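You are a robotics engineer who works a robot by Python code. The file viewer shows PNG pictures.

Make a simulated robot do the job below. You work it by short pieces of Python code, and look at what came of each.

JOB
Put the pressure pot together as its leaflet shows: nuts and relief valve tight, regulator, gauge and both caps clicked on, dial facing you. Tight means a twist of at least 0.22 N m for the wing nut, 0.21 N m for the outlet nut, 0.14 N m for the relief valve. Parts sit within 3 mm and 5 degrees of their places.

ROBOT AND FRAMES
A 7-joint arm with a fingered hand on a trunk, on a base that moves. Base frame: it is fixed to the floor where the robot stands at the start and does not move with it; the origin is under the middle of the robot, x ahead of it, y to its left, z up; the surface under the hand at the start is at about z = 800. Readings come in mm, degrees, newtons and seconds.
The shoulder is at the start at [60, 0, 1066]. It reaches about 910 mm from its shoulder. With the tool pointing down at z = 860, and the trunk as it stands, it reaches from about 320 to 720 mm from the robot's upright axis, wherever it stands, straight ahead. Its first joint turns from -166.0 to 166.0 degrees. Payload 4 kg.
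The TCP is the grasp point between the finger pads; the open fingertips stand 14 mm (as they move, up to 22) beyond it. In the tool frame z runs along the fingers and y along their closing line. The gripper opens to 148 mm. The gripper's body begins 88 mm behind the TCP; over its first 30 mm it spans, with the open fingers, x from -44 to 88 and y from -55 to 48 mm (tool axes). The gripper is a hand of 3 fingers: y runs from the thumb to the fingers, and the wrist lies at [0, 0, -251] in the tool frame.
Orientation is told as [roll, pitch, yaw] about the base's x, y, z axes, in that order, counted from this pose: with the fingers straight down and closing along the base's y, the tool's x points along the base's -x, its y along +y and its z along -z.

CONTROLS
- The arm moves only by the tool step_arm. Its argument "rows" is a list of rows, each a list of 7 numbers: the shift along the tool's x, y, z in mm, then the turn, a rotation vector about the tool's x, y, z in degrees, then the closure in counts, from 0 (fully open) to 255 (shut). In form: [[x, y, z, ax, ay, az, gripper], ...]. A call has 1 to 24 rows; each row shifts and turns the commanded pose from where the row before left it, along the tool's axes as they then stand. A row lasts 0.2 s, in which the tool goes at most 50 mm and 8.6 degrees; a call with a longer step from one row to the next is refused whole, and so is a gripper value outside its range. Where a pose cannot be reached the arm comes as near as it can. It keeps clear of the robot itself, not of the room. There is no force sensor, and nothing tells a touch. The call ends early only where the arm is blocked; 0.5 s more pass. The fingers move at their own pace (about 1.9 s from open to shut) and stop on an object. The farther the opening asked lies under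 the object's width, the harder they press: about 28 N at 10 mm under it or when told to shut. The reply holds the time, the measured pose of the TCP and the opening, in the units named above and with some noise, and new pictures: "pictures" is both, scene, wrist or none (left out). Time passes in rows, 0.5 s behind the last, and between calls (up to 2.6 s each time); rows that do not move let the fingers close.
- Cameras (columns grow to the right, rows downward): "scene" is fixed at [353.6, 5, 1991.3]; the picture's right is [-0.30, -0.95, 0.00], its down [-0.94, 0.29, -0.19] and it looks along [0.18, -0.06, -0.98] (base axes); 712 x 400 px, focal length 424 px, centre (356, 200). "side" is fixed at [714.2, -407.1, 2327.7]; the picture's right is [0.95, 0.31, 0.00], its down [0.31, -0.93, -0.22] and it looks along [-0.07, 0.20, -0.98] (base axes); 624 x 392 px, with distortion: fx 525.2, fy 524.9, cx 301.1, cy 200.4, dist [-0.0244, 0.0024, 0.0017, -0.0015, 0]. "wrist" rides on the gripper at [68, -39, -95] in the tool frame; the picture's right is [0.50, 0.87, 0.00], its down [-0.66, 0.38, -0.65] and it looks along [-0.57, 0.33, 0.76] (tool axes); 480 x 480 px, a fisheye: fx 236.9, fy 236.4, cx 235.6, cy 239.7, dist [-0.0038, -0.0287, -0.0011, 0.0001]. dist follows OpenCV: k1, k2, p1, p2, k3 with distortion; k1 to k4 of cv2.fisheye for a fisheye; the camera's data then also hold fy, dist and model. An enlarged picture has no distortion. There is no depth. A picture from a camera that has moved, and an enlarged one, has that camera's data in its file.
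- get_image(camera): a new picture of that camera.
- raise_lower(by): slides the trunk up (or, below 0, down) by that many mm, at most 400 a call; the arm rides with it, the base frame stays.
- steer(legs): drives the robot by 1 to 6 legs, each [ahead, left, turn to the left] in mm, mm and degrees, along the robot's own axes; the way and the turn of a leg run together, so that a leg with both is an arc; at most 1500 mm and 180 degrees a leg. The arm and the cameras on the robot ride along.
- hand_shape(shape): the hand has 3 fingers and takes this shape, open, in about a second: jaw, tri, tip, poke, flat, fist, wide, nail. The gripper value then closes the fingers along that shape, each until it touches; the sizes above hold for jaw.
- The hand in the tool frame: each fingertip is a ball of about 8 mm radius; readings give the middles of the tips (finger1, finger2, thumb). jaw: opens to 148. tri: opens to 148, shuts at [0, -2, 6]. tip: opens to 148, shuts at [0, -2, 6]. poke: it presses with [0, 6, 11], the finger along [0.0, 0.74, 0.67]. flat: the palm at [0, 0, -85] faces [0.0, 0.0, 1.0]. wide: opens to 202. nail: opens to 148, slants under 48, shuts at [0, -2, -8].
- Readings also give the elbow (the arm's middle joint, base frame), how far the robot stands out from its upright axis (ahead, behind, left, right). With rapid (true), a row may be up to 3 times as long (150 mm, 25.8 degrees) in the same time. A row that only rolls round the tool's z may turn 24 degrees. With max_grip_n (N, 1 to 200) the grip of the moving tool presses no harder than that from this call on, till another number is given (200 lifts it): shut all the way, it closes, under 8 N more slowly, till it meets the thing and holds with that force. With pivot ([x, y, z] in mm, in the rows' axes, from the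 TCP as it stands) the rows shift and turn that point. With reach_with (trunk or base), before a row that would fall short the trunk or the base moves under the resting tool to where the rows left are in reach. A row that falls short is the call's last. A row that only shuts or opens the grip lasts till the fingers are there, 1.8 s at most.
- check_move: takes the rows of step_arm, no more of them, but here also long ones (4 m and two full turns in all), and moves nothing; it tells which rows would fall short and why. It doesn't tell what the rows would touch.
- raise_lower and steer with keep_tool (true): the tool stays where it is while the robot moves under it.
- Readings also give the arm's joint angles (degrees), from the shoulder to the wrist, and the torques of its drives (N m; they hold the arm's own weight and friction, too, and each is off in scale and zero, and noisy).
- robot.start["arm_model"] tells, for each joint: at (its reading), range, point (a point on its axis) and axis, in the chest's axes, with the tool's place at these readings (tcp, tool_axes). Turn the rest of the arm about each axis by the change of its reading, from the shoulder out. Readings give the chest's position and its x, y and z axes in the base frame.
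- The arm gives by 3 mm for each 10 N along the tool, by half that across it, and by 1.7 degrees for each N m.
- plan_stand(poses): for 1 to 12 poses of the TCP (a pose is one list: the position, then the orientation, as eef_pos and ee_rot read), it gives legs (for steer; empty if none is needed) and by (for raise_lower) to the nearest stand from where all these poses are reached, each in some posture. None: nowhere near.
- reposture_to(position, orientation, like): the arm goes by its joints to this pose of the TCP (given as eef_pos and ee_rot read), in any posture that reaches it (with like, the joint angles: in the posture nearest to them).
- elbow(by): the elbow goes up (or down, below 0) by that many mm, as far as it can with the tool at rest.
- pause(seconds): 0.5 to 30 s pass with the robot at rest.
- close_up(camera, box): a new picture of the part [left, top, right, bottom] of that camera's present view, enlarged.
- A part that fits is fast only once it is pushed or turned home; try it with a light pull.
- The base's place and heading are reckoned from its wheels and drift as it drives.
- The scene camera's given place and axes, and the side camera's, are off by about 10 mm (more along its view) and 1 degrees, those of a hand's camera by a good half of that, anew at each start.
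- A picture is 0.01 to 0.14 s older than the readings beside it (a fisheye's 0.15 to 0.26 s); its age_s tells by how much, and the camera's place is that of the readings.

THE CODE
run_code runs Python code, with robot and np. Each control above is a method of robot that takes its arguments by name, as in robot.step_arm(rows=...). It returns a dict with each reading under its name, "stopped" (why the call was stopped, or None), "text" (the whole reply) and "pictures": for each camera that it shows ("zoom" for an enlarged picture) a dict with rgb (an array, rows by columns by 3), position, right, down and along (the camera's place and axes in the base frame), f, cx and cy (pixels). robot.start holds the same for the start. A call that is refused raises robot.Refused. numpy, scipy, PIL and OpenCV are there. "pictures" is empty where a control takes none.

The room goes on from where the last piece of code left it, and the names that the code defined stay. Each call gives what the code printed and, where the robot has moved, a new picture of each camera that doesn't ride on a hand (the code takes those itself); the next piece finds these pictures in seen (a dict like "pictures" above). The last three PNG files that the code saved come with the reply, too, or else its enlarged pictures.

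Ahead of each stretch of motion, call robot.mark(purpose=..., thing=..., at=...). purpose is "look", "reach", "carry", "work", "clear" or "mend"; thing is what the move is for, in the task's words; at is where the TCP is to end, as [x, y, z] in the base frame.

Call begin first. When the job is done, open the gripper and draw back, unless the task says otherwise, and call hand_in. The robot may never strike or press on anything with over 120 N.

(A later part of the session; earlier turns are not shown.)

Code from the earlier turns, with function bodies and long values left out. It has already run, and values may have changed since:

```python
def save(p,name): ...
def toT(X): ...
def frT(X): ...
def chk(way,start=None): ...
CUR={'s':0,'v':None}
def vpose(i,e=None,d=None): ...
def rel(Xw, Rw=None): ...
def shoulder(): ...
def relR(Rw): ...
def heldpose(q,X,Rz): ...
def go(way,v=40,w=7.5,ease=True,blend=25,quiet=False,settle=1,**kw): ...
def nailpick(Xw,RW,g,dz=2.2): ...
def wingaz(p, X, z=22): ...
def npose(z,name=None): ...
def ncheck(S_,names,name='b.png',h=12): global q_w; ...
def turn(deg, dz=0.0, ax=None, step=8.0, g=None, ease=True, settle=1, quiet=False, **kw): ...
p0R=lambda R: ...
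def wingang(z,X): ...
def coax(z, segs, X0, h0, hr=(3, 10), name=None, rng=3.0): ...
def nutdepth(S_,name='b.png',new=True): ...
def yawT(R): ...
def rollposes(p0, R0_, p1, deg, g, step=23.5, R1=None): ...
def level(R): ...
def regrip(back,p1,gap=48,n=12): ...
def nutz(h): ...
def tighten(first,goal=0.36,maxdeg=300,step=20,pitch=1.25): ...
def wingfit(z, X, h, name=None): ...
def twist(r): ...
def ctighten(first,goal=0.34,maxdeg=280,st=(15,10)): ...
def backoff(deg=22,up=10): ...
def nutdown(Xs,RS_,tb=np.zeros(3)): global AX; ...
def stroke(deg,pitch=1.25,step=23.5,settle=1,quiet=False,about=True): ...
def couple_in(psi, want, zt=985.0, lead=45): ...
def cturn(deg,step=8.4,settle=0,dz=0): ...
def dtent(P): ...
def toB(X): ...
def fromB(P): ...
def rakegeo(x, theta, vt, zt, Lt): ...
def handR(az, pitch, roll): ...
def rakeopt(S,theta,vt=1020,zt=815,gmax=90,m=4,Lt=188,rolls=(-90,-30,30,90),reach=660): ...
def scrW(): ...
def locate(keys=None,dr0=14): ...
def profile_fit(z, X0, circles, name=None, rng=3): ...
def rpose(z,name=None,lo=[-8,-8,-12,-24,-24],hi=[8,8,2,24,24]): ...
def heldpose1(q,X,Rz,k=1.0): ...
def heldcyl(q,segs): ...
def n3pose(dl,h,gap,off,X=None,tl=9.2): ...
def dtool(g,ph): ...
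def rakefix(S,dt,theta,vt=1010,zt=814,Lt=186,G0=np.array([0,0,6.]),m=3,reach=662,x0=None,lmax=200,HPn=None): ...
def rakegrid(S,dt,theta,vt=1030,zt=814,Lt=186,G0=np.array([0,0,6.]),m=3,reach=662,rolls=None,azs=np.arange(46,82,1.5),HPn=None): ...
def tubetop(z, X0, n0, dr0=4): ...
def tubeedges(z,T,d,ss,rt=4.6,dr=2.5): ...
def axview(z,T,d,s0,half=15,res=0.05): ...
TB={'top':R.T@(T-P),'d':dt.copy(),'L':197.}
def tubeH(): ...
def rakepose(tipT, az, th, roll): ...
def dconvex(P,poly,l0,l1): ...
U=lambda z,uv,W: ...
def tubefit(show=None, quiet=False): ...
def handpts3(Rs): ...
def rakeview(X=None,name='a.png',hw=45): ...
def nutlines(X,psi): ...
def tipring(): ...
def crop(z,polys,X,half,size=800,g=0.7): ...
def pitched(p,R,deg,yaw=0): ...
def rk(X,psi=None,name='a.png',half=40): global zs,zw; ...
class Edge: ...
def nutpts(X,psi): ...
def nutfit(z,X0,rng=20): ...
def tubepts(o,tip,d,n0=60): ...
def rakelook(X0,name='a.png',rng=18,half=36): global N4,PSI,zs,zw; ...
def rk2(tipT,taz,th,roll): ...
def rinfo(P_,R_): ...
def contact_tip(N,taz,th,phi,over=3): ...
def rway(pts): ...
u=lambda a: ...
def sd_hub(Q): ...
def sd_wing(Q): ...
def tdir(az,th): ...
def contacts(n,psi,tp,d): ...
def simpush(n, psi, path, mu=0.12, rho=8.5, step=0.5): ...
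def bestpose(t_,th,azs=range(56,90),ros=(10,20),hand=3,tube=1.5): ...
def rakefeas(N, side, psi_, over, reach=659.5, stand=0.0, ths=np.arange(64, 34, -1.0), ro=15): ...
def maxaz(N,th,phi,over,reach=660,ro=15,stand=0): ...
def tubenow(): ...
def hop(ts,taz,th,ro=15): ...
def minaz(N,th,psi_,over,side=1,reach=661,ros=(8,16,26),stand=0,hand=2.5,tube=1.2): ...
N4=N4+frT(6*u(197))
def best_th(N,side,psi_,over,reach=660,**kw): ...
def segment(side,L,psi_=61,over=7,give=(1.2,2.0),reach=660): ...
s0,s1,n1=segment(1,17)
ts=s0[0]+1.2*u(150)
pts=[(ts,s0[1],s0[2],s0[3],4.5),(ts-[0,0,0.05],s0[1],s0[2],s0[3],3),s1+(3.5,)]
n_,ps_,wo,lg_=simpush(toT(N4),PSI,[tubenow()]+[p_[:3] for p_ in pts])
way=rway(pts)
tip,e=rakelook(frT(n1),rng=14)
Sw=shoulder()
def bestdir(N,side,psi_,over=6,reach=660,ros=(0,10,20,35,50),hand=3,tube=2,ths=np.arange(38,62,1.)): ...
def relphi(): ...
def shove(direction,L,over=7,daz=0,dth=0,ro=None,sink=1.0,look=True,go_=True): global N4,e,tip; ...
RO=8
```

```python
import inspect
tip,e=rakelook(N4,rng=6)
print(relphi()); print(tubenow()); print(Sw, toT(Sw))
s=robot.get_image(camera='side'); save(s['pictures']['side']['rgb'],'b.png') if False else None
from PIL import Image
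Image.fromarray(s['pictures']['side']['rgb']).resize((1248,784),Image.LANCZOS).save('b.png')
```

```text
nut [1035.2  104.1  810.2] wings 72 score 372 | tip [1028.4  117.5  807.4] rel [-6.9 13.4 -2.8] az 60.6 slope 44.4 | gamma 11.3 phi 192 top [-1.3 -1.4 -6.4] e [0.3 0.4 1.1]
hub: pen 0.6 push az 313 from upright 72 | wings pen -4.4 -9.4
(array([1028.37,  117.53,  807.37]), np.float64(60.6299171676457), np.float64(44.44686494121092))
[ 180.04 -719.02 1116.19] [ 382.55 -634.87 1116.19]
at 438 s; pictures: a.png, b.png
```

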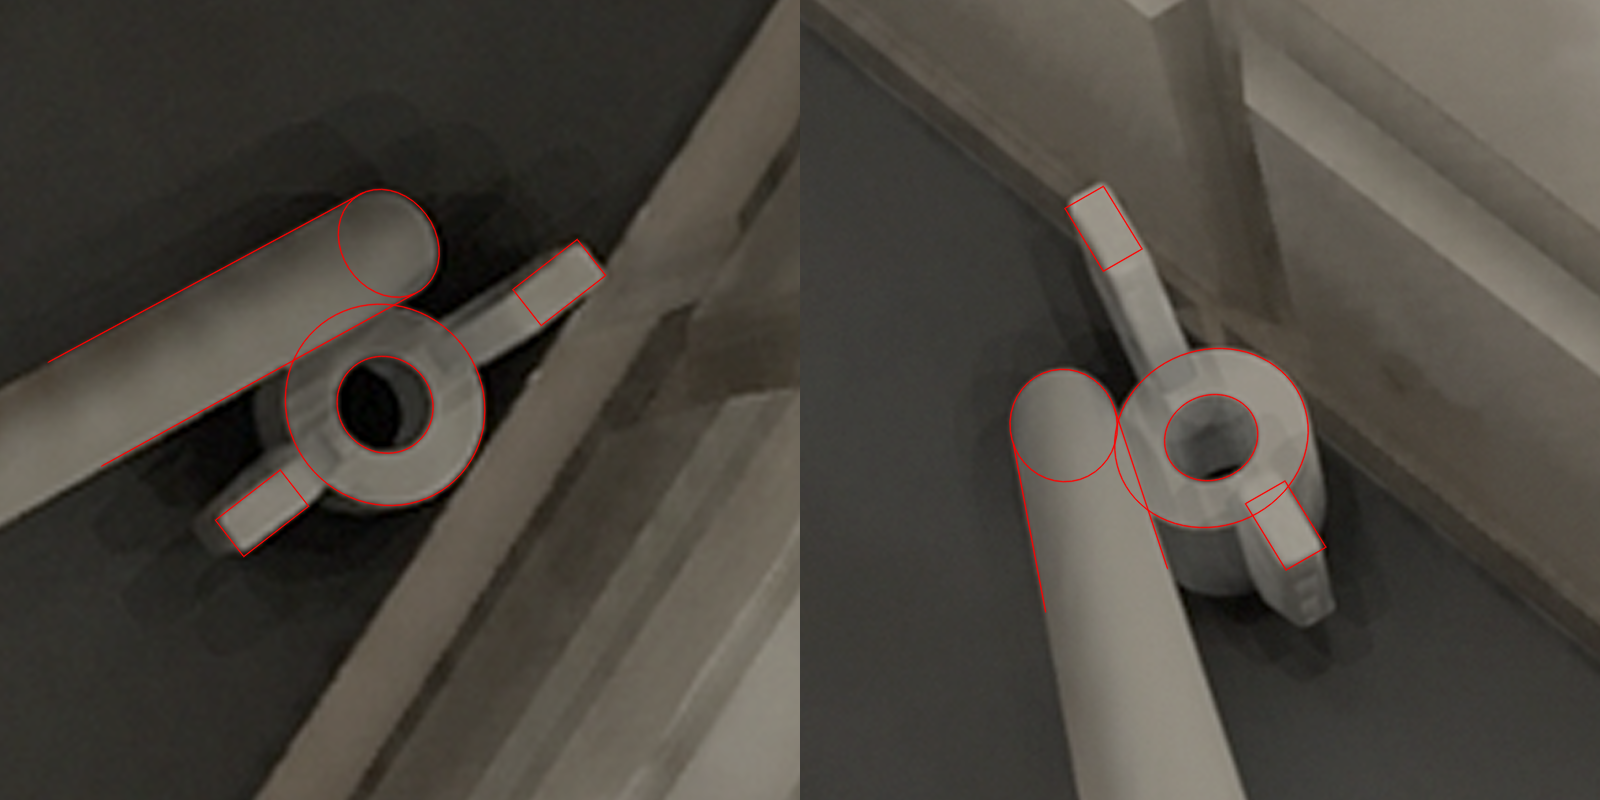

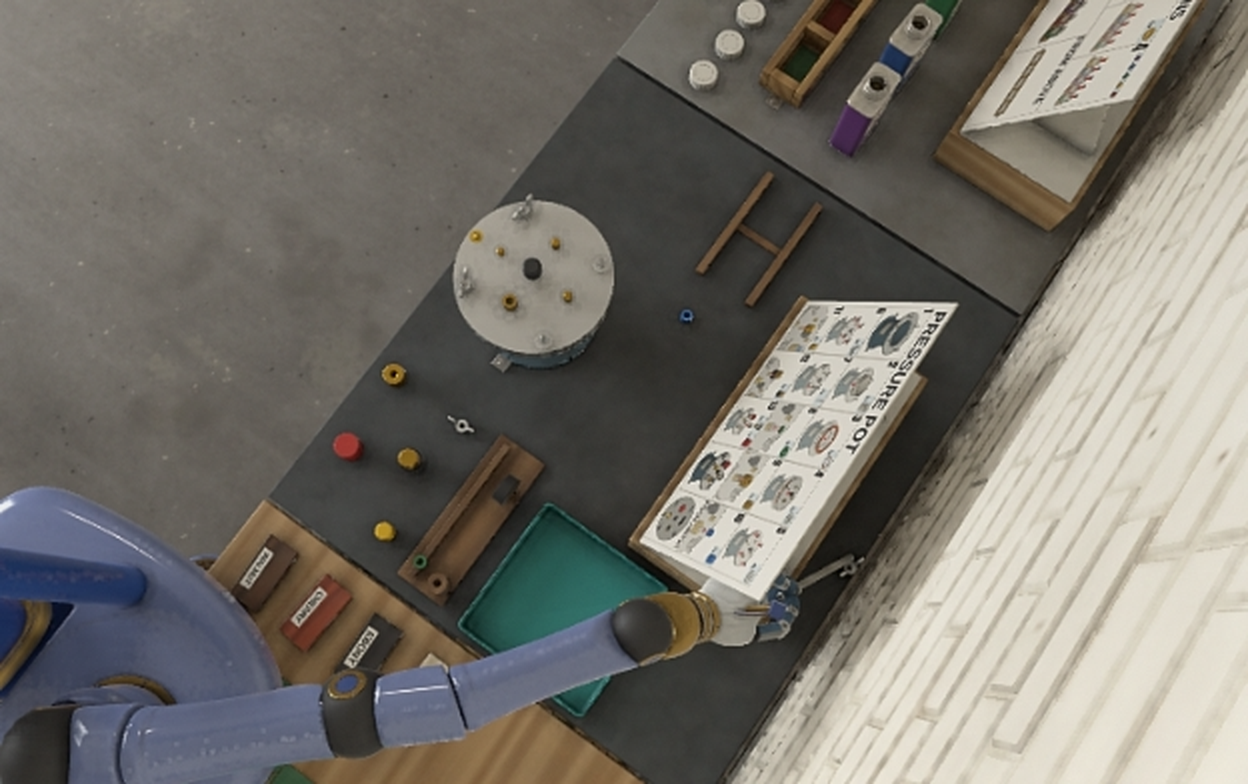

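```python
for th in (36,40,44,48,52):
    for psi_ in (56,62):
        phi=-np.degrees(np.arccos(min(1,np.tan(np.radians(th))/np.tan(np.radians(psi_)))))
        for ro in (8,20):
            o=maxaz(N4,th,phi,7,reach=661,ro=ro)
            print(th,psi_,round(phi),ro,None if o is None else (o, round(o[1]+phi+180)))
```

```text
36 56 -61 8 ((array([1050. ,  111.8,  808.9]), np.float64(71.0), {'reach': 658.4, 'hand': 14.2, 'tube': 31.2}), 190)
36 56 -61 20 ((array([1050. ,  111.8,  808.9]), np.float64(71.0), {'reach': 659.5, 'hand': 12.6, 'tube': 31.2}), 190)
36 62 -67 8 ((array([1050.3,  110.6,  808.4]), np.float64(72.0), {'reach': 660.9, 'hand': 15.9, 'tube': 33.3}), 185)
36 62 -67 20 ((array([1050.5,  110.3,  808.4]), np.float64(71.0), {'reach': 658.9, 'hand': 12.7, 'tube': 31.4}), 184)
40 56 -56 8 ((array([1050.3,  111.4,  808.5]), np.float64(66.0), {'reach': 659.5, 'hand': 16.9, 'tube': 29.3}), 190)
40 56 -56 20 ((array([1050.5,  111.1,  808.5]), np.float64(65.0), {'reach': 660.8, 'hand': 18.2, 'tube': 27.9}), 189)
40 62 -64 8 ((array([1050.7,  109.8,  808. ]), np.float64(67.0), {'reach': 660.8, 'hand': 17.6, 'tube': 30.8}), 183)
40 62 -64 20 ((array([1050.9,  109.3,  808. ]), np.float64(65.0), {'reach': 659.9, 'hand': 18.2, 'tube': 27.9}), 181)
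44 56 -49 8 None
44 56 -49 20 None
44 62 -59 8 None
44 62 -59 20 None
48 56 -41 8 None
48 56 -41 20 None
48 62 -54 8 None
48 62 -54 20 None
52 56 -30 8 None
52 56 -30 20 None
52 62 -47 8 None
52 62 -47 20 None
at 438 s; pictures: none, as the robot has not moved
```

```python
for v_,l_ in ((1025,102),(1018,101),(1012,99)):
    N=frT([v_,l_,810.2]); print(v_,l_,'box side',bestdir(N,1,56,reach=661))
    for th in (32,36,40,44):
        phi=-np.degrees(np.arccos(np.tan(np.radians(th))/np.tan(np.radians(56)))); o=maxaz(N,th,phi,7,reach=661,ro=8); print('   wall',th,None if o is None else (o[1],o[2],round(o[1]+phi+180)))
```

```text
1025 102 box side (288, np.float64(45.0), np.float64(60.0), 48, 0, {'reach': 656.7, 'hand': 3.4, 'tube': 5.5})
   wall 32 (np.float64(77.0), {'reach': 660.7, 'hand': 12.4, 'tube': 29.1}, 192)
   wall 36 (np.float64(74.0), {'reach': 658.5, 'hand': 15.7, 'tube': 27.4}, 193)
   wall 40 (np.float64(70.0), {'reach': 659.4, 'hand': 19.3, 'tube': 27.1}, 194)
   wall 44 (np.float64(61.0), {'reach': 660.7, 'hand': 23.9, 'tube': 20.4}, 192)
1018 101 box side (290, np.float64(46.0), np.float64(64.0), 46, 0, {'reach': 659.2, 'hand': 8.3, 'tube': 4.2})
   wall 32 (np.float64(78.0), {'reach': 658.5, 'hand': 16.0, 'tube': 24.5}, 193)
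   wall 36 (np.float64(76.0), {'reach': 659.2, 'hand': 16.6, 'tube': 24.8}, 195)
   wall 40 (np.float64(72.0), {'reach': 658.7, 'hand': 19.6, 'tube': 24.2}, 196)
   wall 44 (np.float64(65.0), {'reach': 660.1, 'hand': 28.2, 'tube': 18.8}, 196)
1012 99 box side (294, np.float64(46.0), np.float64(68.0), 46, 0, {'reach': 658.5, 'hand': 17.0, 'tube': 2.3})
   wall 32 (np.float64(80.0), {'reach': 660.9, 'hand': 15.2, 'tube': 23.0}, 195)
   wall 36 (np.float64(78.0), {'reach': 660.6, 'hand': 18.1, 'tube': 23.1}, 197)
   wall 40 (np.float64(74.0), {'reach': 658.5, 'hand': 20.7, 'tube': 21.6}, 198)
   wall 44 (np.float64(68.0), {'reach': 659.5, 'hand': 28.9, 'tube': 16.9}, 199)
at 438 s; pictures: none, as the robot has not moved
```

```python
ts,psi_=contact_tip(N4,65,40,-56,7); ts=ts+1.5*u(65-56)
pts=hop(ts,65,40,8)
c,a0,h0=tubenow()
print(simpush(toT(N4),PSI,[(c+0.8*u(133),a0,h0)]+[p[:3] for p in pts],mu=0.05)[:3], toT(N4))
way=rway(pts); chk(way)
```

```text
(array([1035.23,  104.08]), np.float64(71.93117176770713), 90) [1035.23  104.09  810.2 ]
[1031.8  112.3  821.2] {'reach': 658.7, 'hand': 7.9, 'tube': 18.8}
[1035.2  107.1  825.2] {'reach': 649.0, 'hand': 22.9, 'tube': 23.4}
[1052.   111.2  820.2] {'reach': 658.1, 'hand': 28.1, 'tube': 36.1}
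[1052.   111.2  808.5] {'reach': 658.8, 'hand': 16.5, 'tube': 29.0}
[1052.   111.2  808.4] {'reach': 658.8, 'hand': 16.5, 'tube': 29.0}
at 438 s; pictures: scene, side
```

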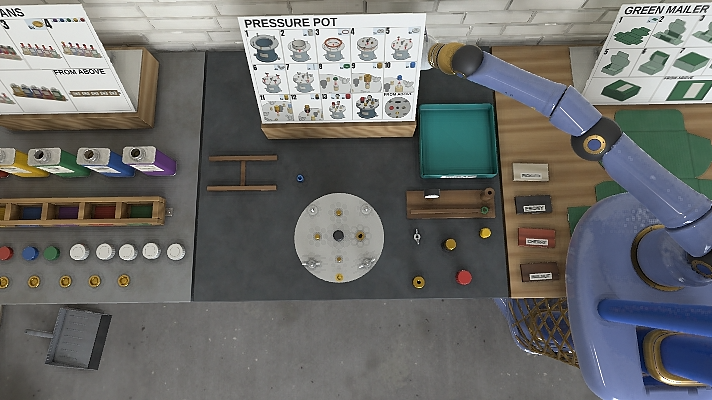

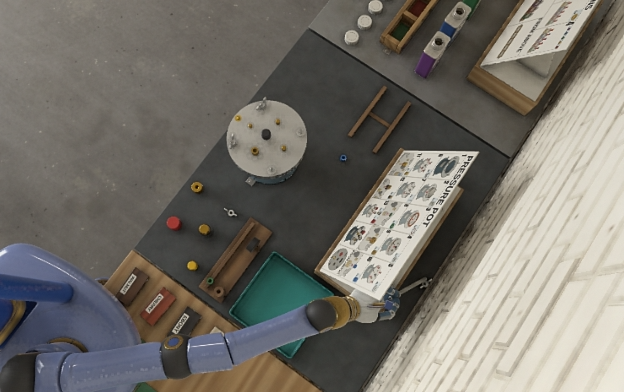

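```python
ts,psi_=contact_tip(N4,65,40,-56,6); ts=ts+1.0*u(65-56)
pts=hop(ts,65,40,8); way=rway(pts); print(chk(way))
robot.mark(purpose="work",thing="wing nut behind the leaflet (rake it out with the dip tube)",at=[float(x) for x in rk2(ts,65,40,8)[0]])
r=go(way,v=7,w=3,blend=3,settle=2,quiet=True)
tip,e=rakelook(N4,rng=6); print(relphi())
```

```text
[1031.8  112.3  821.2] {'reach': 658.7, 'hand': 7.9, 'tube': 18.8}
[1035.2  107.1  825.2] {'reach': 649.0, 'hand': 22.9, 'tube': 23.4}
[1051.2  110.5  820.2] {'reach': 656.9, 'hand': 28.2, 'tube': 35.4}
[1051.2  110.5  809.1] {'reach': 657.6, 'hand': 17.3, 'tube': 28.8}
[1051.2  110.5  809.1] {'reach': 657.6, 'hand': 17.3, 'tube': 28.8}
every row is in reach
fingertips at the last pose, as now bent (base frame): [[946.0, -299.0, 932.0], [935.0, -298.0, 922.0], [938.0, -287.0, 935.0]]
nut [1035.2  103.9  810.2] wings 71 score 386 | tip [1053.2  107.6  807.3] rel [17.9  3.7 -2.9] az 63.7 slope 40.6 | gamma 10.5 phi 187 top [-1.4 -1.7 -6.3] e [ 0.  -0.5  1.1]
hub: pen -1.8 push az 173 from upright 70 | wings pen -8.3 -7.4
at 441 s; pictures: scene, side, a.png
```

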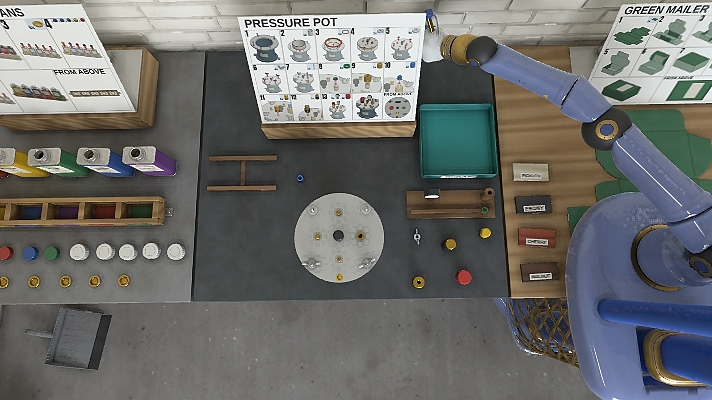

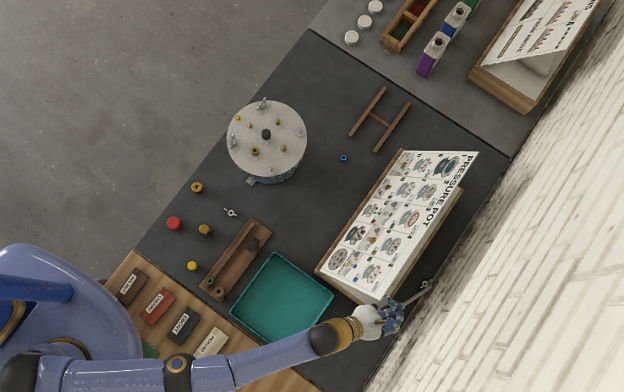

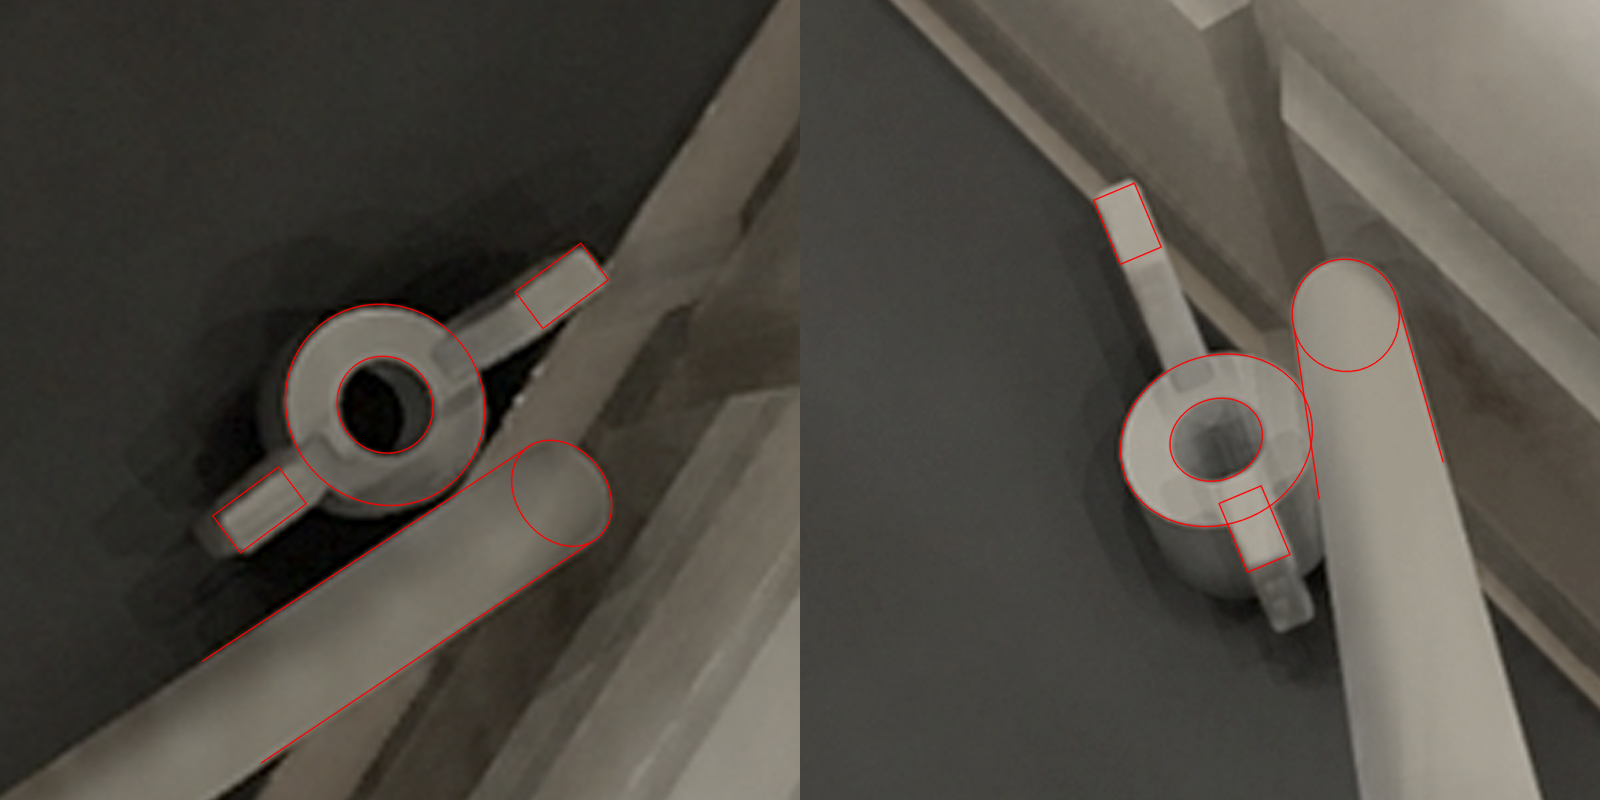

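```python
shove(186,16,over=7,daz=4,go_=False)
c,a0,h0=tubenow(); n0=toT(N4)
ts,_=contact_tip(N4,a0,h0,-57,7); te=contact_tip(frT(n0+16*u(186)),a0+4,h0,-57,7)[0]-[0,0,1.0]+5*u(157)
pts=[(ts,a0,h0,8,4),(te,a0+5.5,h0,8,4)]
way=rway(pts); print(chk(way))
r=go(way,v=4,w=3,blend=0.5,settle=2,quiet=True)
tip,e=rakelook(frT(n0+12*u(186)),rng=14); dn=toT(N4)-n0; print('moved %.1f toward %.0f'%(np.linalg.norm(dn),np.degrees(np.arctan2(dn[1],dn[0]))%360),relphi())
```

```text
psi 58 model [1018.8  102.6] 70 {'reach': 658.1, 'hand': 18.0, 'tube': 27.5} {'reach': 653.0, 'hand': 18.4, 'tube': 19.8}
[1050.7  110.3  808.3] {'reach': 658.1, 'hand': 18.0, 'tube': 27.5}
[1029.7  111.6  807.3] {'reach': 654.7, 'hand': 18.5, 'tube': 17.7}
every row is in reach
fingertips at the last pose, as now bent (base frame): [[936.0, -297.0, 932.0], [925.0, -297.0, 922.0], [926.0, -285.0, 936.0]]
nut [1028.   103.5  810.2] wings 77 score 287 | tip [1038.   113.   812.4] rel [10.   9.5  2.2] az 66.4 slope 38.5 | gamma 7.9 phi 187 top [-2.8 -1.3 -5.3] e [ 1.  -0.1  1.6]
moved 7.2 toward 183 hub: pen -0.5 push az 215 from upright 14 | wings pen -0.2 -4.9
at 443 s; pictures: scene, side, a.png
```

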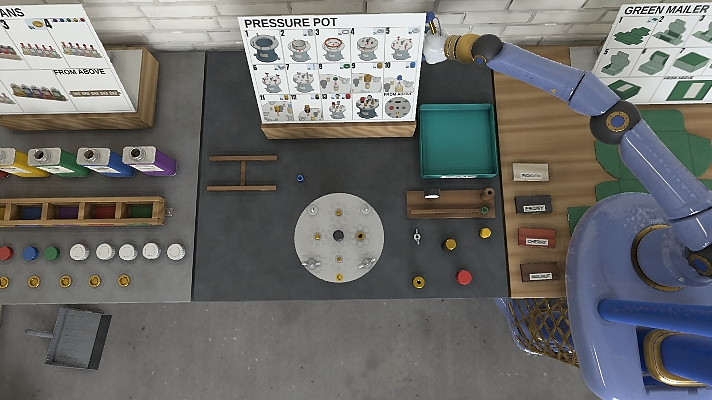

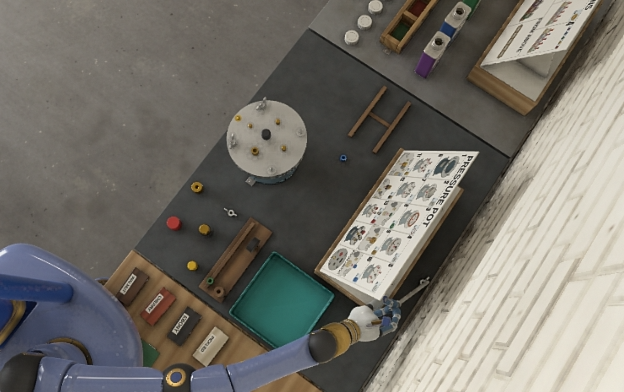

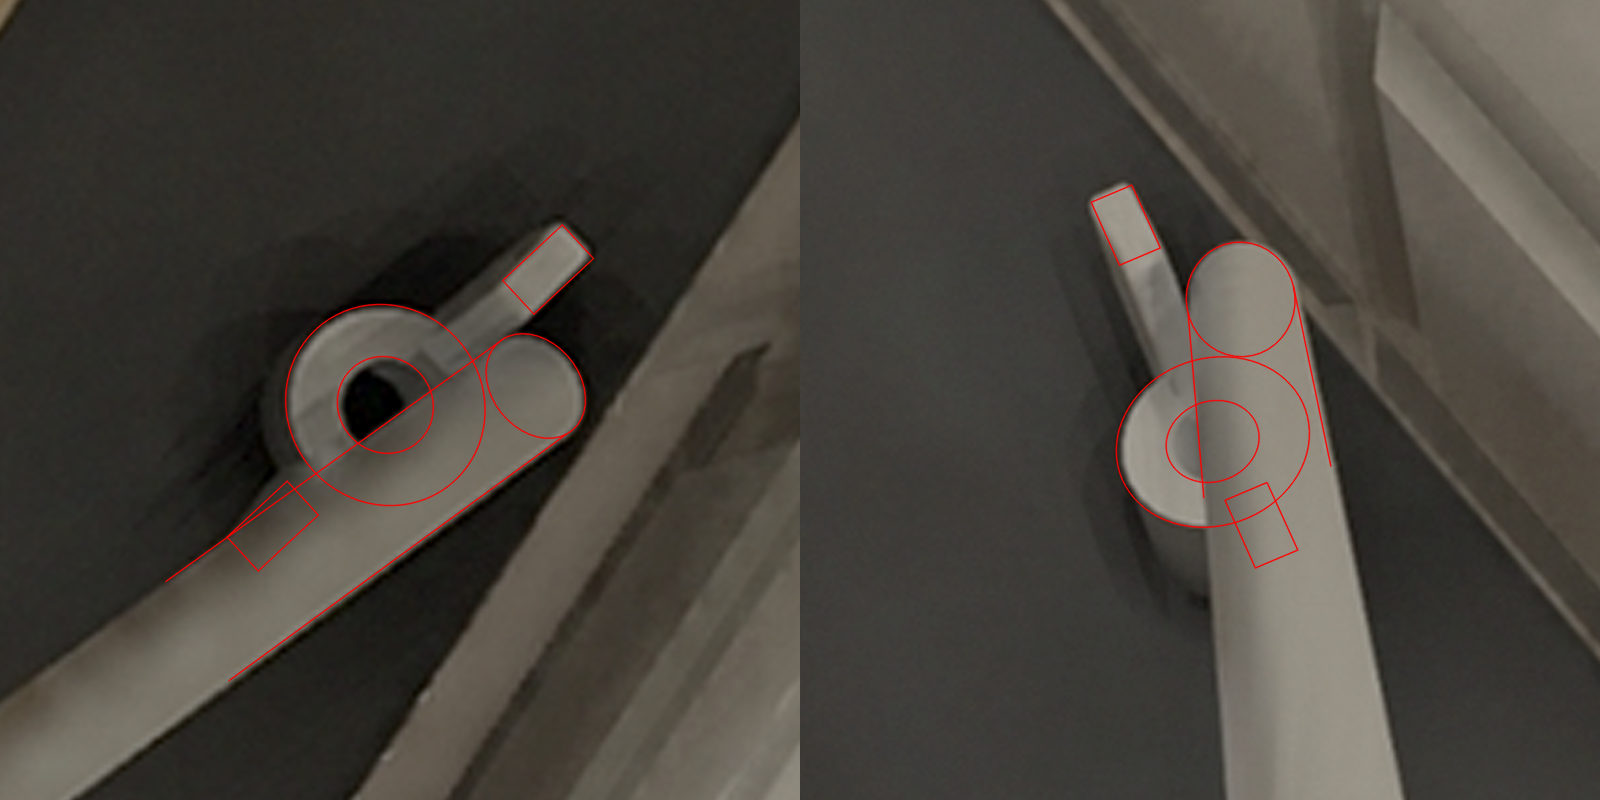

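```python
c,a0,h0=tubenow(); n0=toT(N4)
for th in (38.5,41):
    o=maxaz(N4,th,-62,7,reach=660,ro=8); print(th,o)
def shove2(phi,az1,th1,L,dirn,over=7,az2=None,th2=None,ro=None,extra=(0,0,-0.8),bow=1.5,go_=True):
    global tip,e
    c,a0,h0=tubenow(); n0=toT(N4); ro=RO if ro is None else ro; az2=az1 if az2 is None else az2; th2=th1 if th2 is None else th2
    ts,psi=contact_tip(N4,az1,th1,phi,over); te=contact_tip(frT(n0+L*u(dirn)),az2,th2,phi+az1-az2,over)[0]+extra
    mid=(c+ts)/2; rr=mid-n0; rr[2]=0; mid=mid+rr/np.linalg.norm(rr)*bow
    pts=[(mid,(a0+az1)/2,(h0+th1)/2,(RO+ro)/2,4),(ts,az1,th1,ro,4),(te,az2,th2,ro,4)]
    if np.linalg.norm(ts-c)<2: pts=pts[1:]
    n_,ps_,wo,lg_=simpush(n0,PSI,[(c,a0,h0)]+[p_[:3] for p_ in pts],mu=0.05); print('psi',round(psi),'normal',round((az1+phi+180)%360),'model',n_.round(1),round(ps_),round(wo),rinfo(*rk2(ts,az1,th1,ro)),rinfo(*rk2(te,az2,th2,ro)))
    if not go_: return
    way=[]
    for t_,taz,th,r_,sp in pts: P_,R_=rk2(t_,taz,th,r_); way.append((rel(P_),relR(R_),255,sp))
    go(way,v=4,w=3,blend=0.5,settle=2,quiet=True); globals()['RO']=ro
    tip,e=rakelook(frT(n0+0.8*L*u(dirn)),rng=max(8,L*0.8)); dn=toT(N4)-n0; print('moved %.1f toward %.0f'%(np.linalg.norm(dn),np.degrees(np.arctan2(dn[1],dn[0]))%360),relphi())
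shove2(-62,70,39,15,190,az2=73,go_=False,bow=2.5)
```

```text
38.5 (array([1043.3,  110. ,  808.4]), np.float64(68.0), {'reach': 659.4, 'hand': 17.4, 'tube': 24.0})
41 (array([1043.7,  108.7,  808. ]), np.float64(64.0), {'reach': 659.5, 'hand': 22.2, 'tube': 23.2})
psi 60 normal 188 model [1012.8  101.6] 75 58 {'reach': 666.8, 'hand': 21.0, 'tube': 27.8} {'reach': 662.7, 'hand': 20.5, 'tube': 20.5}
at 443 s; pictures: none, as the robot has not moved
```

```python
shove2(-63,68,38.5,16,189,az2=71,bow=2.5)
```

```text
psi 60 normal 185 model [1011.8  102.4] 74 58 {'reach': 659.3, 'hand': 17.4, 'tube': 24.0} {'reach': 653.9, 'hand': 17.5, 'tube': 15.8}
nut [1013.5  101.1  810.2] wings 70 score 390 | tip [1028.9  106.1  806.5] rel [15.4  4.9 -3.7] az 70.5 slope 38.9 | gamma 7.3 phi 183 top [-2.5 -1.7 -6. ] e [1.  0.7 2.3]
moved 14.7 toward 189 hub: pen 0.5 push az 176 from upright 73 | wings pen -5.9 -6.6
at 445 s; pictures: scene, side, a.png
```

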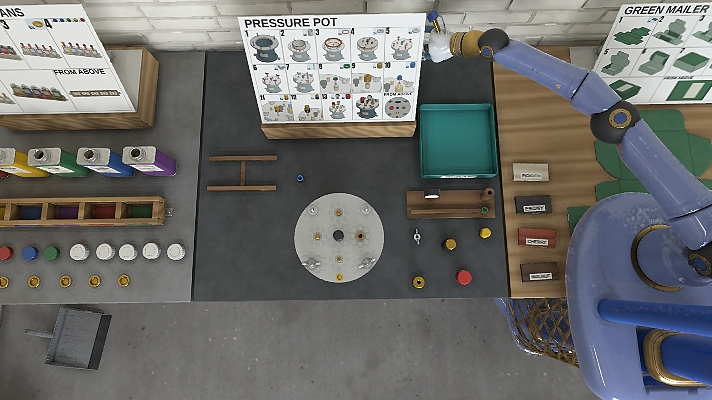

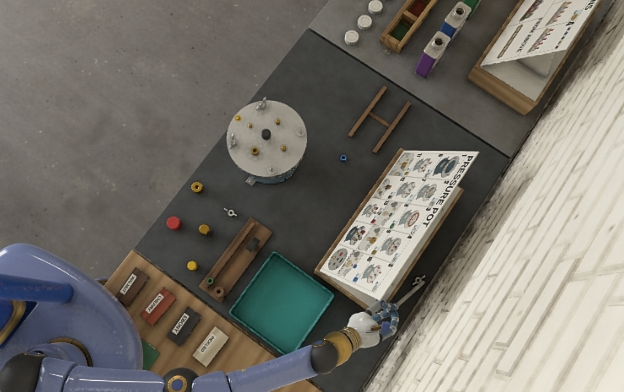

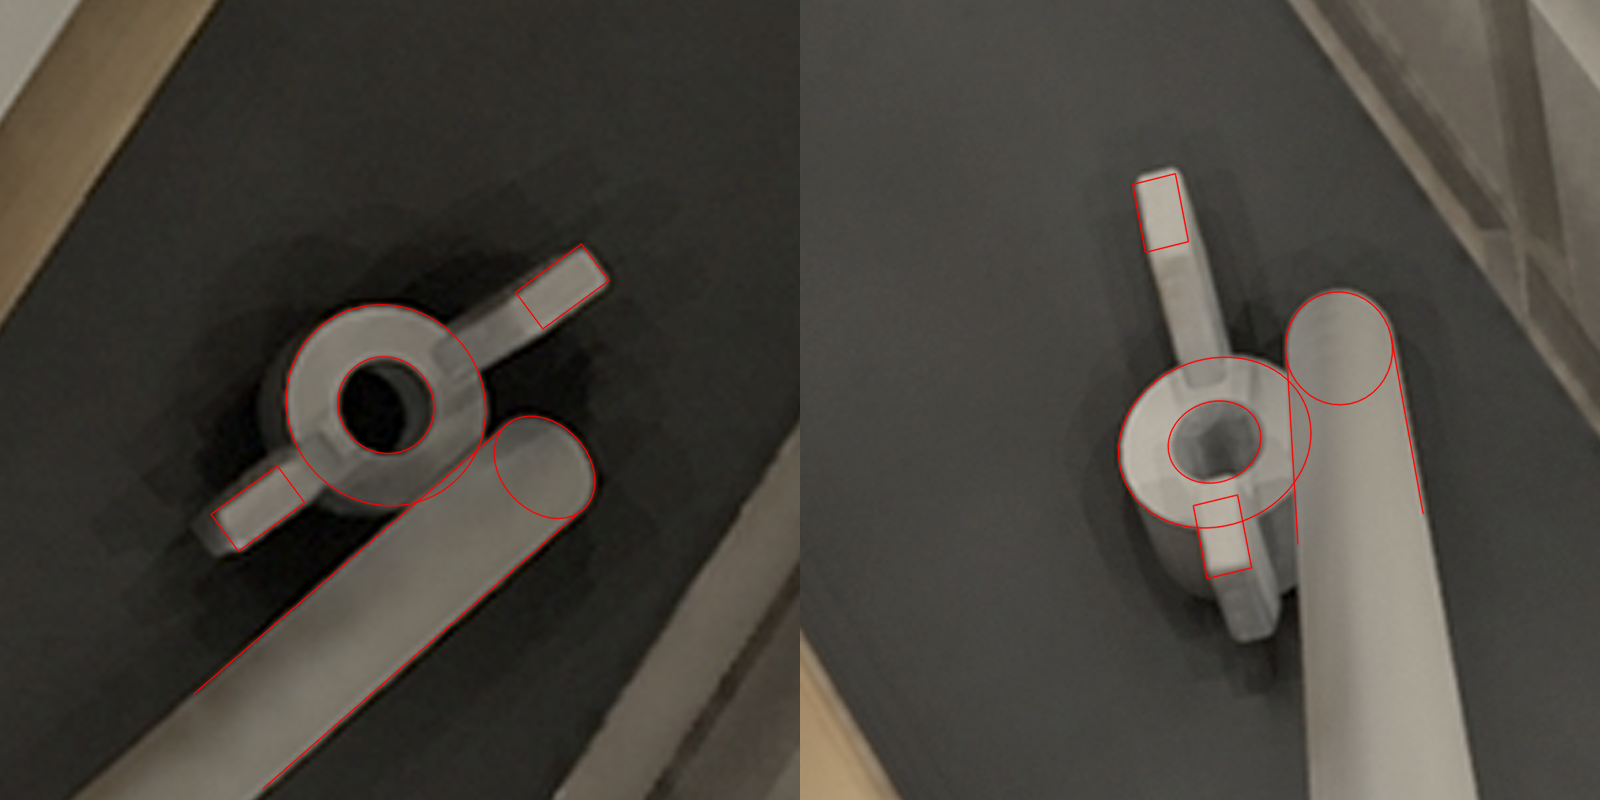

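```python
print(bestdir(N4,1,57,reach=661))
for th in (40,42,44,46): print(th,minaz(N4,th,58,7,ros=(0,8,16,26),stand=1.2))
```

```text
(311, np.float64(40.0), np.float64(74.0), 57, 0, {'reach': 659.5, 'hand': 20.6, 'tube': 2.9})
40 (np.float64(74.0), 58, 305, 16, {'reach': 659.0, 'hand': 20.0, 'tube': 1.9})
42 (np.float64(72.0), 56, 301, 8, {'reach': 661.7, 'hand': 24.7, 'tube': 1.6})
44 (np.float64(70.0), 53, 296, 0, {'reach': 665.9, 'hand': 29.9, 'tube': 1.8})
46 (np.float64(67.0), 50, 290, 0, {'reach': 669.8, 'hand': 18.3, 'tube': 1.4})
at 445 s; pictures: none, as the robot has not moved
```

```python
ts,psi_=contact_tip(N4,74,40,60,7); ts=ts+1.2*u(74+60)
pts=hop(ts,74,40,8); c,a0,h0=tubenow()
print(simpush(toT(N4),PSI,[(c+0.8*u(-4),a0,h0)]+[p[:3] for p in pts],mu=0.05)[:3], toT(N4))
way=rway(pts); print(chk(way))
```

```text
(array([1013.33,  101.12]), np.float64(70.41671049457594), np.float64(63.606886362981044)) [1013.51  101.13  810.2 ]
[1021.2  105.1  821.2] {'reach': 648.6, 'hand': 31.2, 'tube': 15.1}
[1013.5  104.1  825.2] {'reach': 649.1, 'hand': 36.8, 'tube': 12.2}
[1004.9  116.7  820.2] {'reach': 658.1, 'hand': 31.3, 'tube': 5.2}
[1004.9  116.7  808.3] {'reach': 658.7, 'hand': 19.5, 'tube': 1.5}
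[1004.9  116.7  808.2] {'reach': 658.7, 'hand': 19.4, 'tube': 1.5}
every row is in reach
fingertips at the last pose, as now bent (base frame): [[923.0, -291.0, 932.0], [912.0, -293.0, 922.0], [911.0, -281.0, 935.0]]
at 445 s; pictures: scene, side
```

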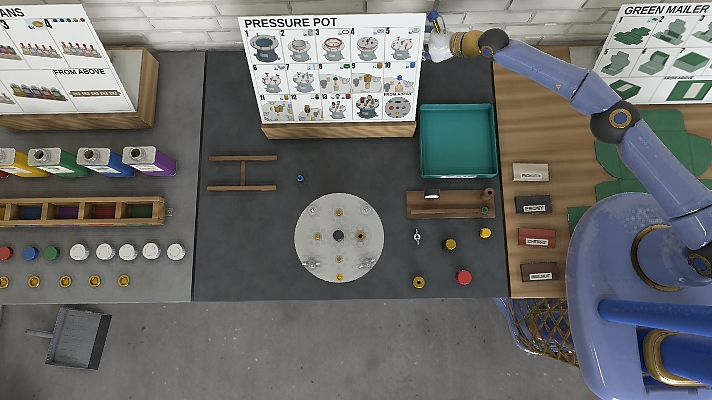

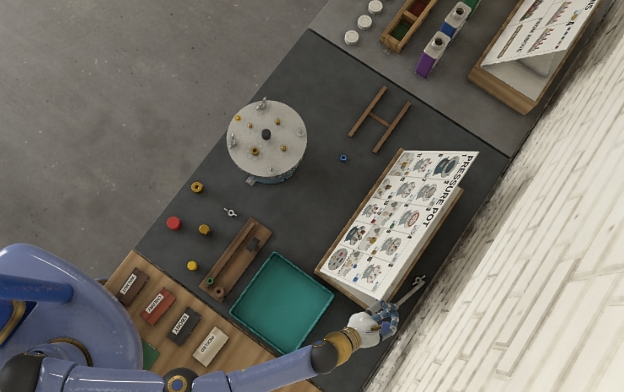

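```python
r=go(way,v=8,w=3,blend=3,settle=2,quiet=True)
tip,e=rakelook(N4,rng=6); print(relphi()); print(rinfo(*vpose(CUR['v'])))
```

```text
nut [1007.6  101.   810.2] wings 70 score 349 | tip [999.9 115.9 806.6] rel [-7.7 14.9 -3.6] az 75.9 slope 40.9 | gamma 9.5 phi 185 top [-1.2 -2.1 -7.1] e [ 0.2  1.2 -0.2]
hub: pen 0.8 push az 317 from upright 62 | wings pen -4.8 -5.2
{'reach': 657.8, 'hand': 18.4, 'tube': -0.0}
at 448 s; pictures: scene, side, a.png
```

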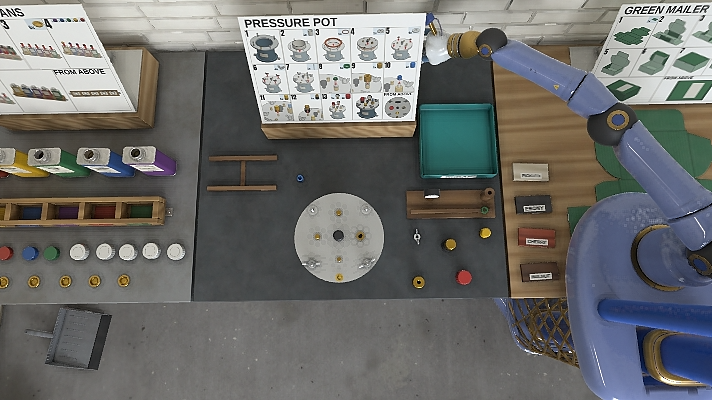

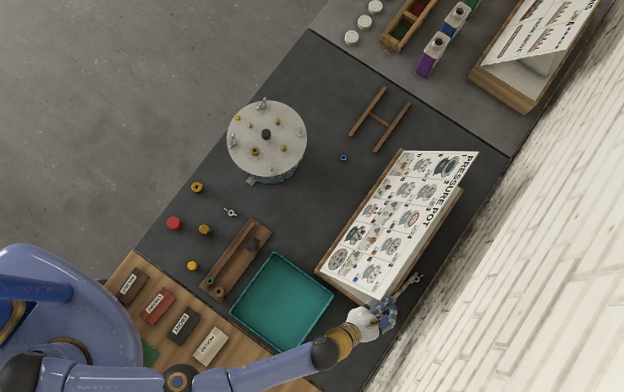

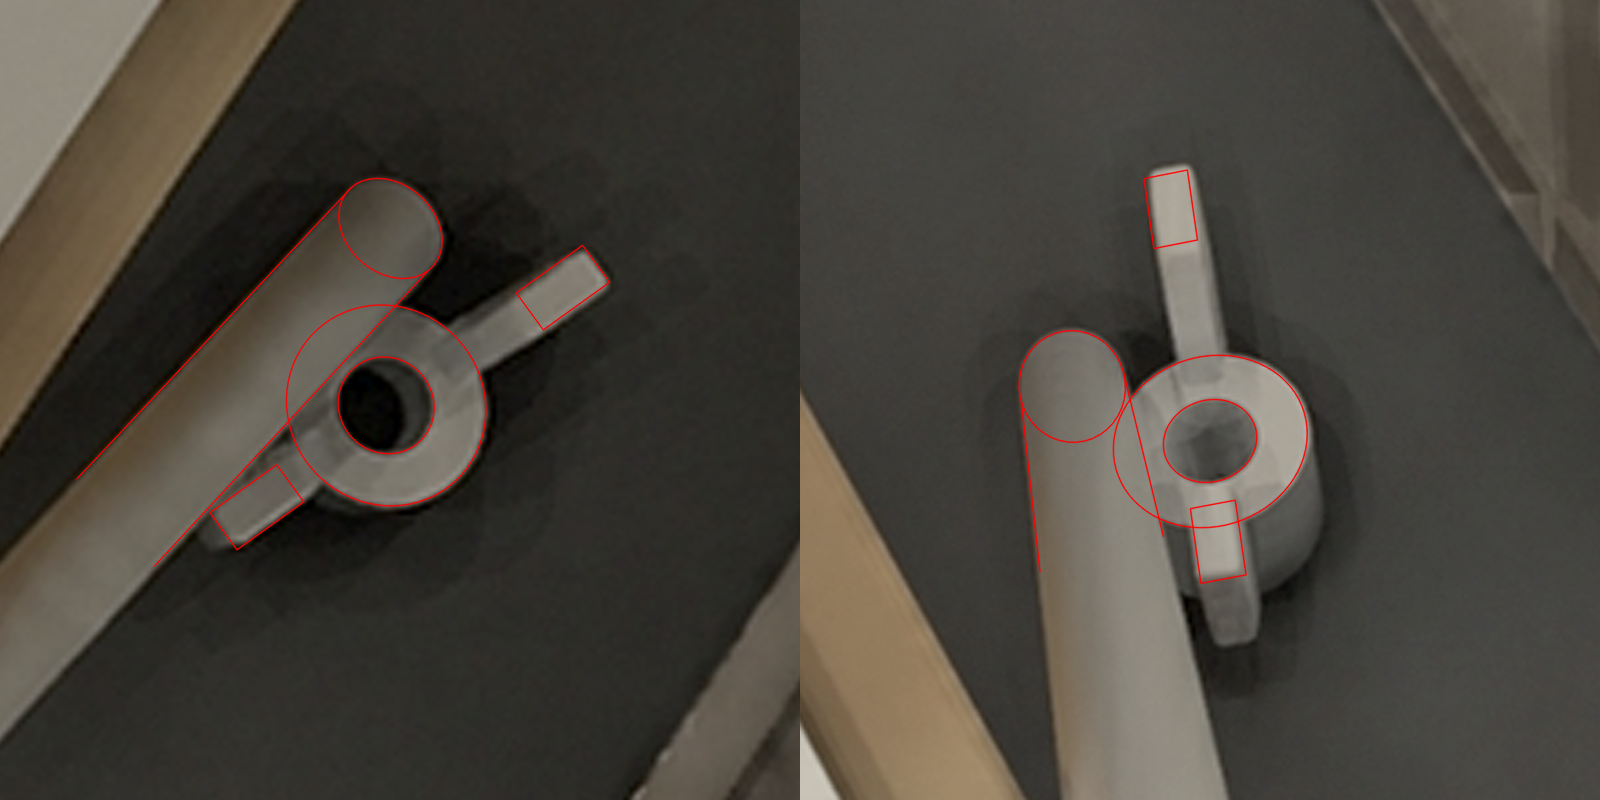

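```python
n0=toT(N4)
for L in (8,16,24):
    N=frT(n0+L*u(314)); print(toT(N).round(1))
    for th in (42,44,46,48): print('  ',th,minaz(N,th,60,7,ros=(0,8,16)))
```

```text
[1013.1   95.2  810.2]
   42 (np.float64(72.0), 59, 304, 8, {'reach': 651.1, 'hand': 23.0, 'tube': 1.4})
   44 (np.float64(70.0), 56, 299, 0, {'reach': 654.9, 'hand': 27.9, 'tube': 1.4})
   46 (np.float64(68.0), 53, 294, 0, {'reach': 660.1, 'hand': 23.8, 'tube': 1.7})
   48 (np.float64(65.0), 50, 288, 0, {'reach': 665.7, 'hand': 10.3, 'tube': 1.6})
[1018.7   89.5  810.2]
   42 (np.float64(68.0), 59, 300, 0, {'reach': 642.6, 'hand': 23.1, 'tube': 2.0})
   44 (np.float64(65.0), 56, 294, 0, {'reach': 645.9, 'hand': 26.1, 'tube': 1.5})
   46 (np.float64(62.0), 53, 288, 0, {'reach': 651.8, 'hand': 11.4, 'tube': 1.5})
   48 (np.float64(61.0), 50, 284, 0, {'reach': 661.4, 'hand': 5.0, 'tube': 3.4})
[1024.3   83.7  810.2]
   42 (np.float64(63.0), 59, 295, 0, {'reach': 634.2, 'hand': 22.9, 'tube': 1.7})
   44 (np.float64(60.0), 56, 289, 0, {'reach': 639.9, 'hand': 16.4, 'tube': 1.8})
   46 (np.float64(58.0), 53, 284, 0, {'reach': 648.5, 'hand': 5.5, 'tube': 3.1})
   48 (np.float64(58.0), 50, 281, 0, {'reach': 659.2, 'hand': 2.9, 'tube': 6.2})
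at 448 s; pictures: none, as the robot has not moved
```

```python
def pull(L,dirn,az2,th2,phi2,ro=None,over=7,extra=(0,0,-0.8),lead=0,pre=None,go_=True,v=5):
    # from the present contact straight on to the contact (az2,th2,phi2) at the nut's goal
    global tip,e
    c,a0,h0=tubenow(); n0=toT(N4); ro=RO if ro is None else ro; pts=[]
    if pre is not None:
        ts=contact_tip(N4,a0,h0,pre,over)[0]; mid=(c+ts)/2; rr=mid-n0; rr[2]=0; pts+=[(mid+rr/np.linalg.norm(rr)*min(2.5,np.linalg.norm(ts-c)/4),a0,h0,RO,4),(ts,a0,h0,RO,4)]
    te,psi=contact_tip(frT(n0+L*u(dirn)),az2,th2,phi2,over); te=te+extra+lead*u(dirn); pts.append((te,az2,th2,ro,v))
    n_,ps_,wo,lg_=simpush(n0,PSI,[(c,a0,h0)]+[p_[:3] for p_ in pts],mu=0.05); t0=pts[-2][0] if pre is not None else c
    print('psi',round(psi),'normal',round((az2+phi2+180)%360),'tip dir %.0f'%(np.degrees(np.arctan2(*(te-t0)[1::-1]))%360),'goal',(n0+L*u(dirn))[:2].round(1),'model',n_.round(1),round(ps_),round(wo),rinfo(*rk2((te+c)/2,(az2+a0)/2,(th2+h0)/2,(ro+RO)/2)),rinfo(*rk2(te,az2,th2,ro)))
    if not go_: return
    way=[]
    for t_,taz,th,r_,sp in pts: P_,R_=rk2(t_,taz,th,r_); way.append((rel(P_),relR(R_),255,sp))
    go(way,v=v,w=3,blend=0.5,settle=2,quiet=True); globals()['RO']=ro
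    tip,e=rakelook(frT(n0+0.8*L*u(dirn)),rng=max(8,L*0.8)); dn=toT(N4)-n0; print('moved %.1f toward %.0f'%(np.linalg.norm(dn),np.degrees(np.arctan2(dn[1],dn[0]))%360),relphi())
pull(16,312,67,45,60,ro=4,go_=False)
```

```text
psi 63 normal 307 tip dir 317 goal [1018.3   89.1] model [1019.4   89.6] 69 59 {'reach': 653.2, 'hand': 24.2, 'tube': 1.0} {'reach': 652.3, 'hand': 29.2, 'tube': 2.9}
at 448 s; pictures: none, as the robot has not moved
```

```python
pull(16,313,67.5,45,59,ro=4)
```

```text
psi 63 normal 306 tip dir 318 goal [1018.5   89.3] model [1019.4   89.6] 68 59 {'reach': 654.1, 'hand': 24.3, 'tube': 1.5} {'reach': 653.7, 'hand': 30.1, 'tube': 3.9}
nut [1016.3   93.8  810.2] wings 68 score 359 | tip [1004.1   85.8  787.4] rel [-12.2  -7.9 -22.8] az 68.0 slope 53.3 | gamma 16.5 phi 165 top [-1.7 -1.4 -6.2] e [0.2 1.9 0.5]
moved 11.3 toward 320 hub: pen -5.5 push az 40 from upright 125 | wings pen -18.9 -3.9
at 450 s; pictures: scene, side, a.png
```

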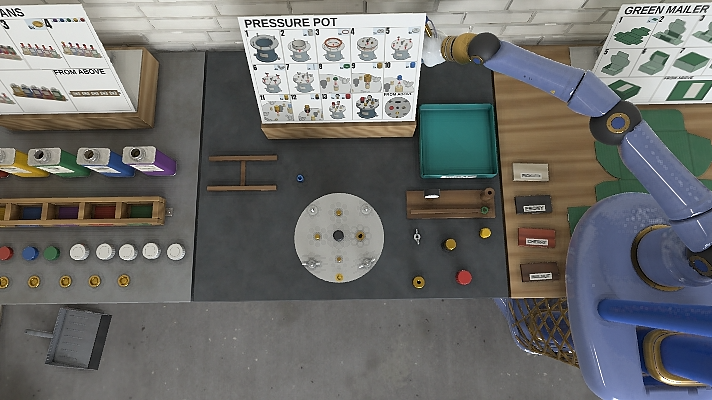

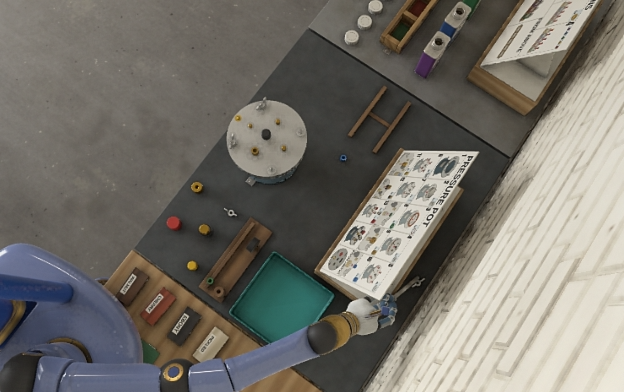

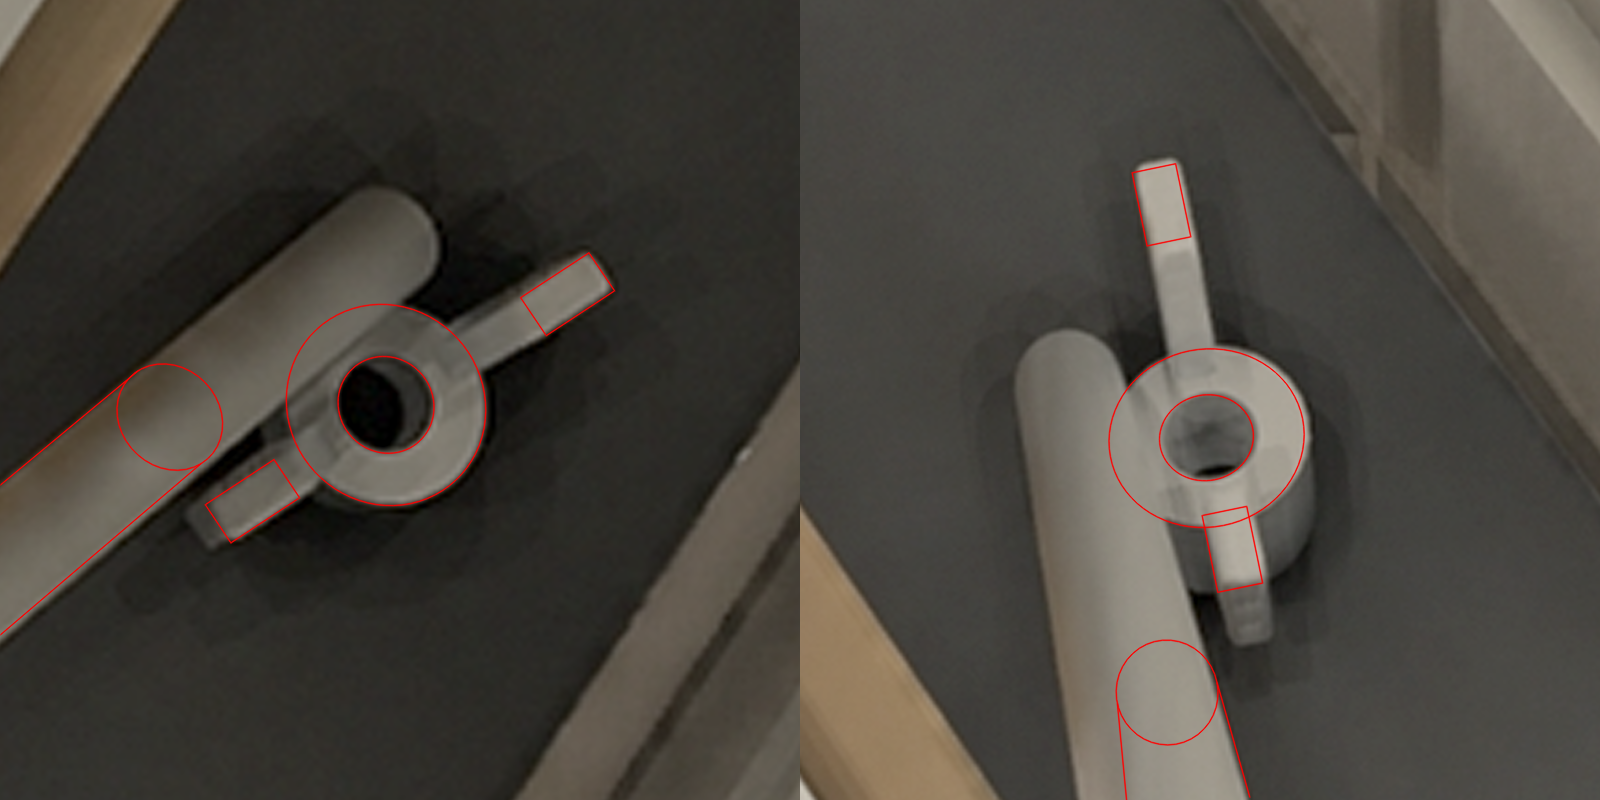

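```python
TB.update(top=np.array([-1.2,-2.1,-7.1]),d=np.array([np.sin(np.radians(10))*np.cos(np.radians(187)),np.sin(np.radians(10))*np.sin(np.radians(187)),np.cos(np.radians(10))]))
tip,e=rakelook(N4,rng=6); print(relphi())
```

```text
nut [1016.3   93.9  810.2] wings 68 score 355 | tip [1008.9  107.6  807.4] rel [-7.5 13.7 -2.8] az 69.3 slope 44.7 | gamma 10.2 phi 192 top [-1.7 -1.4 -6.2] e [-0.4  1.8  1. ]
hub: pen 0.6 push az 314 from upright 67 | wings pen -5.0 -7.1
at 450 s; pictures: a.png
```

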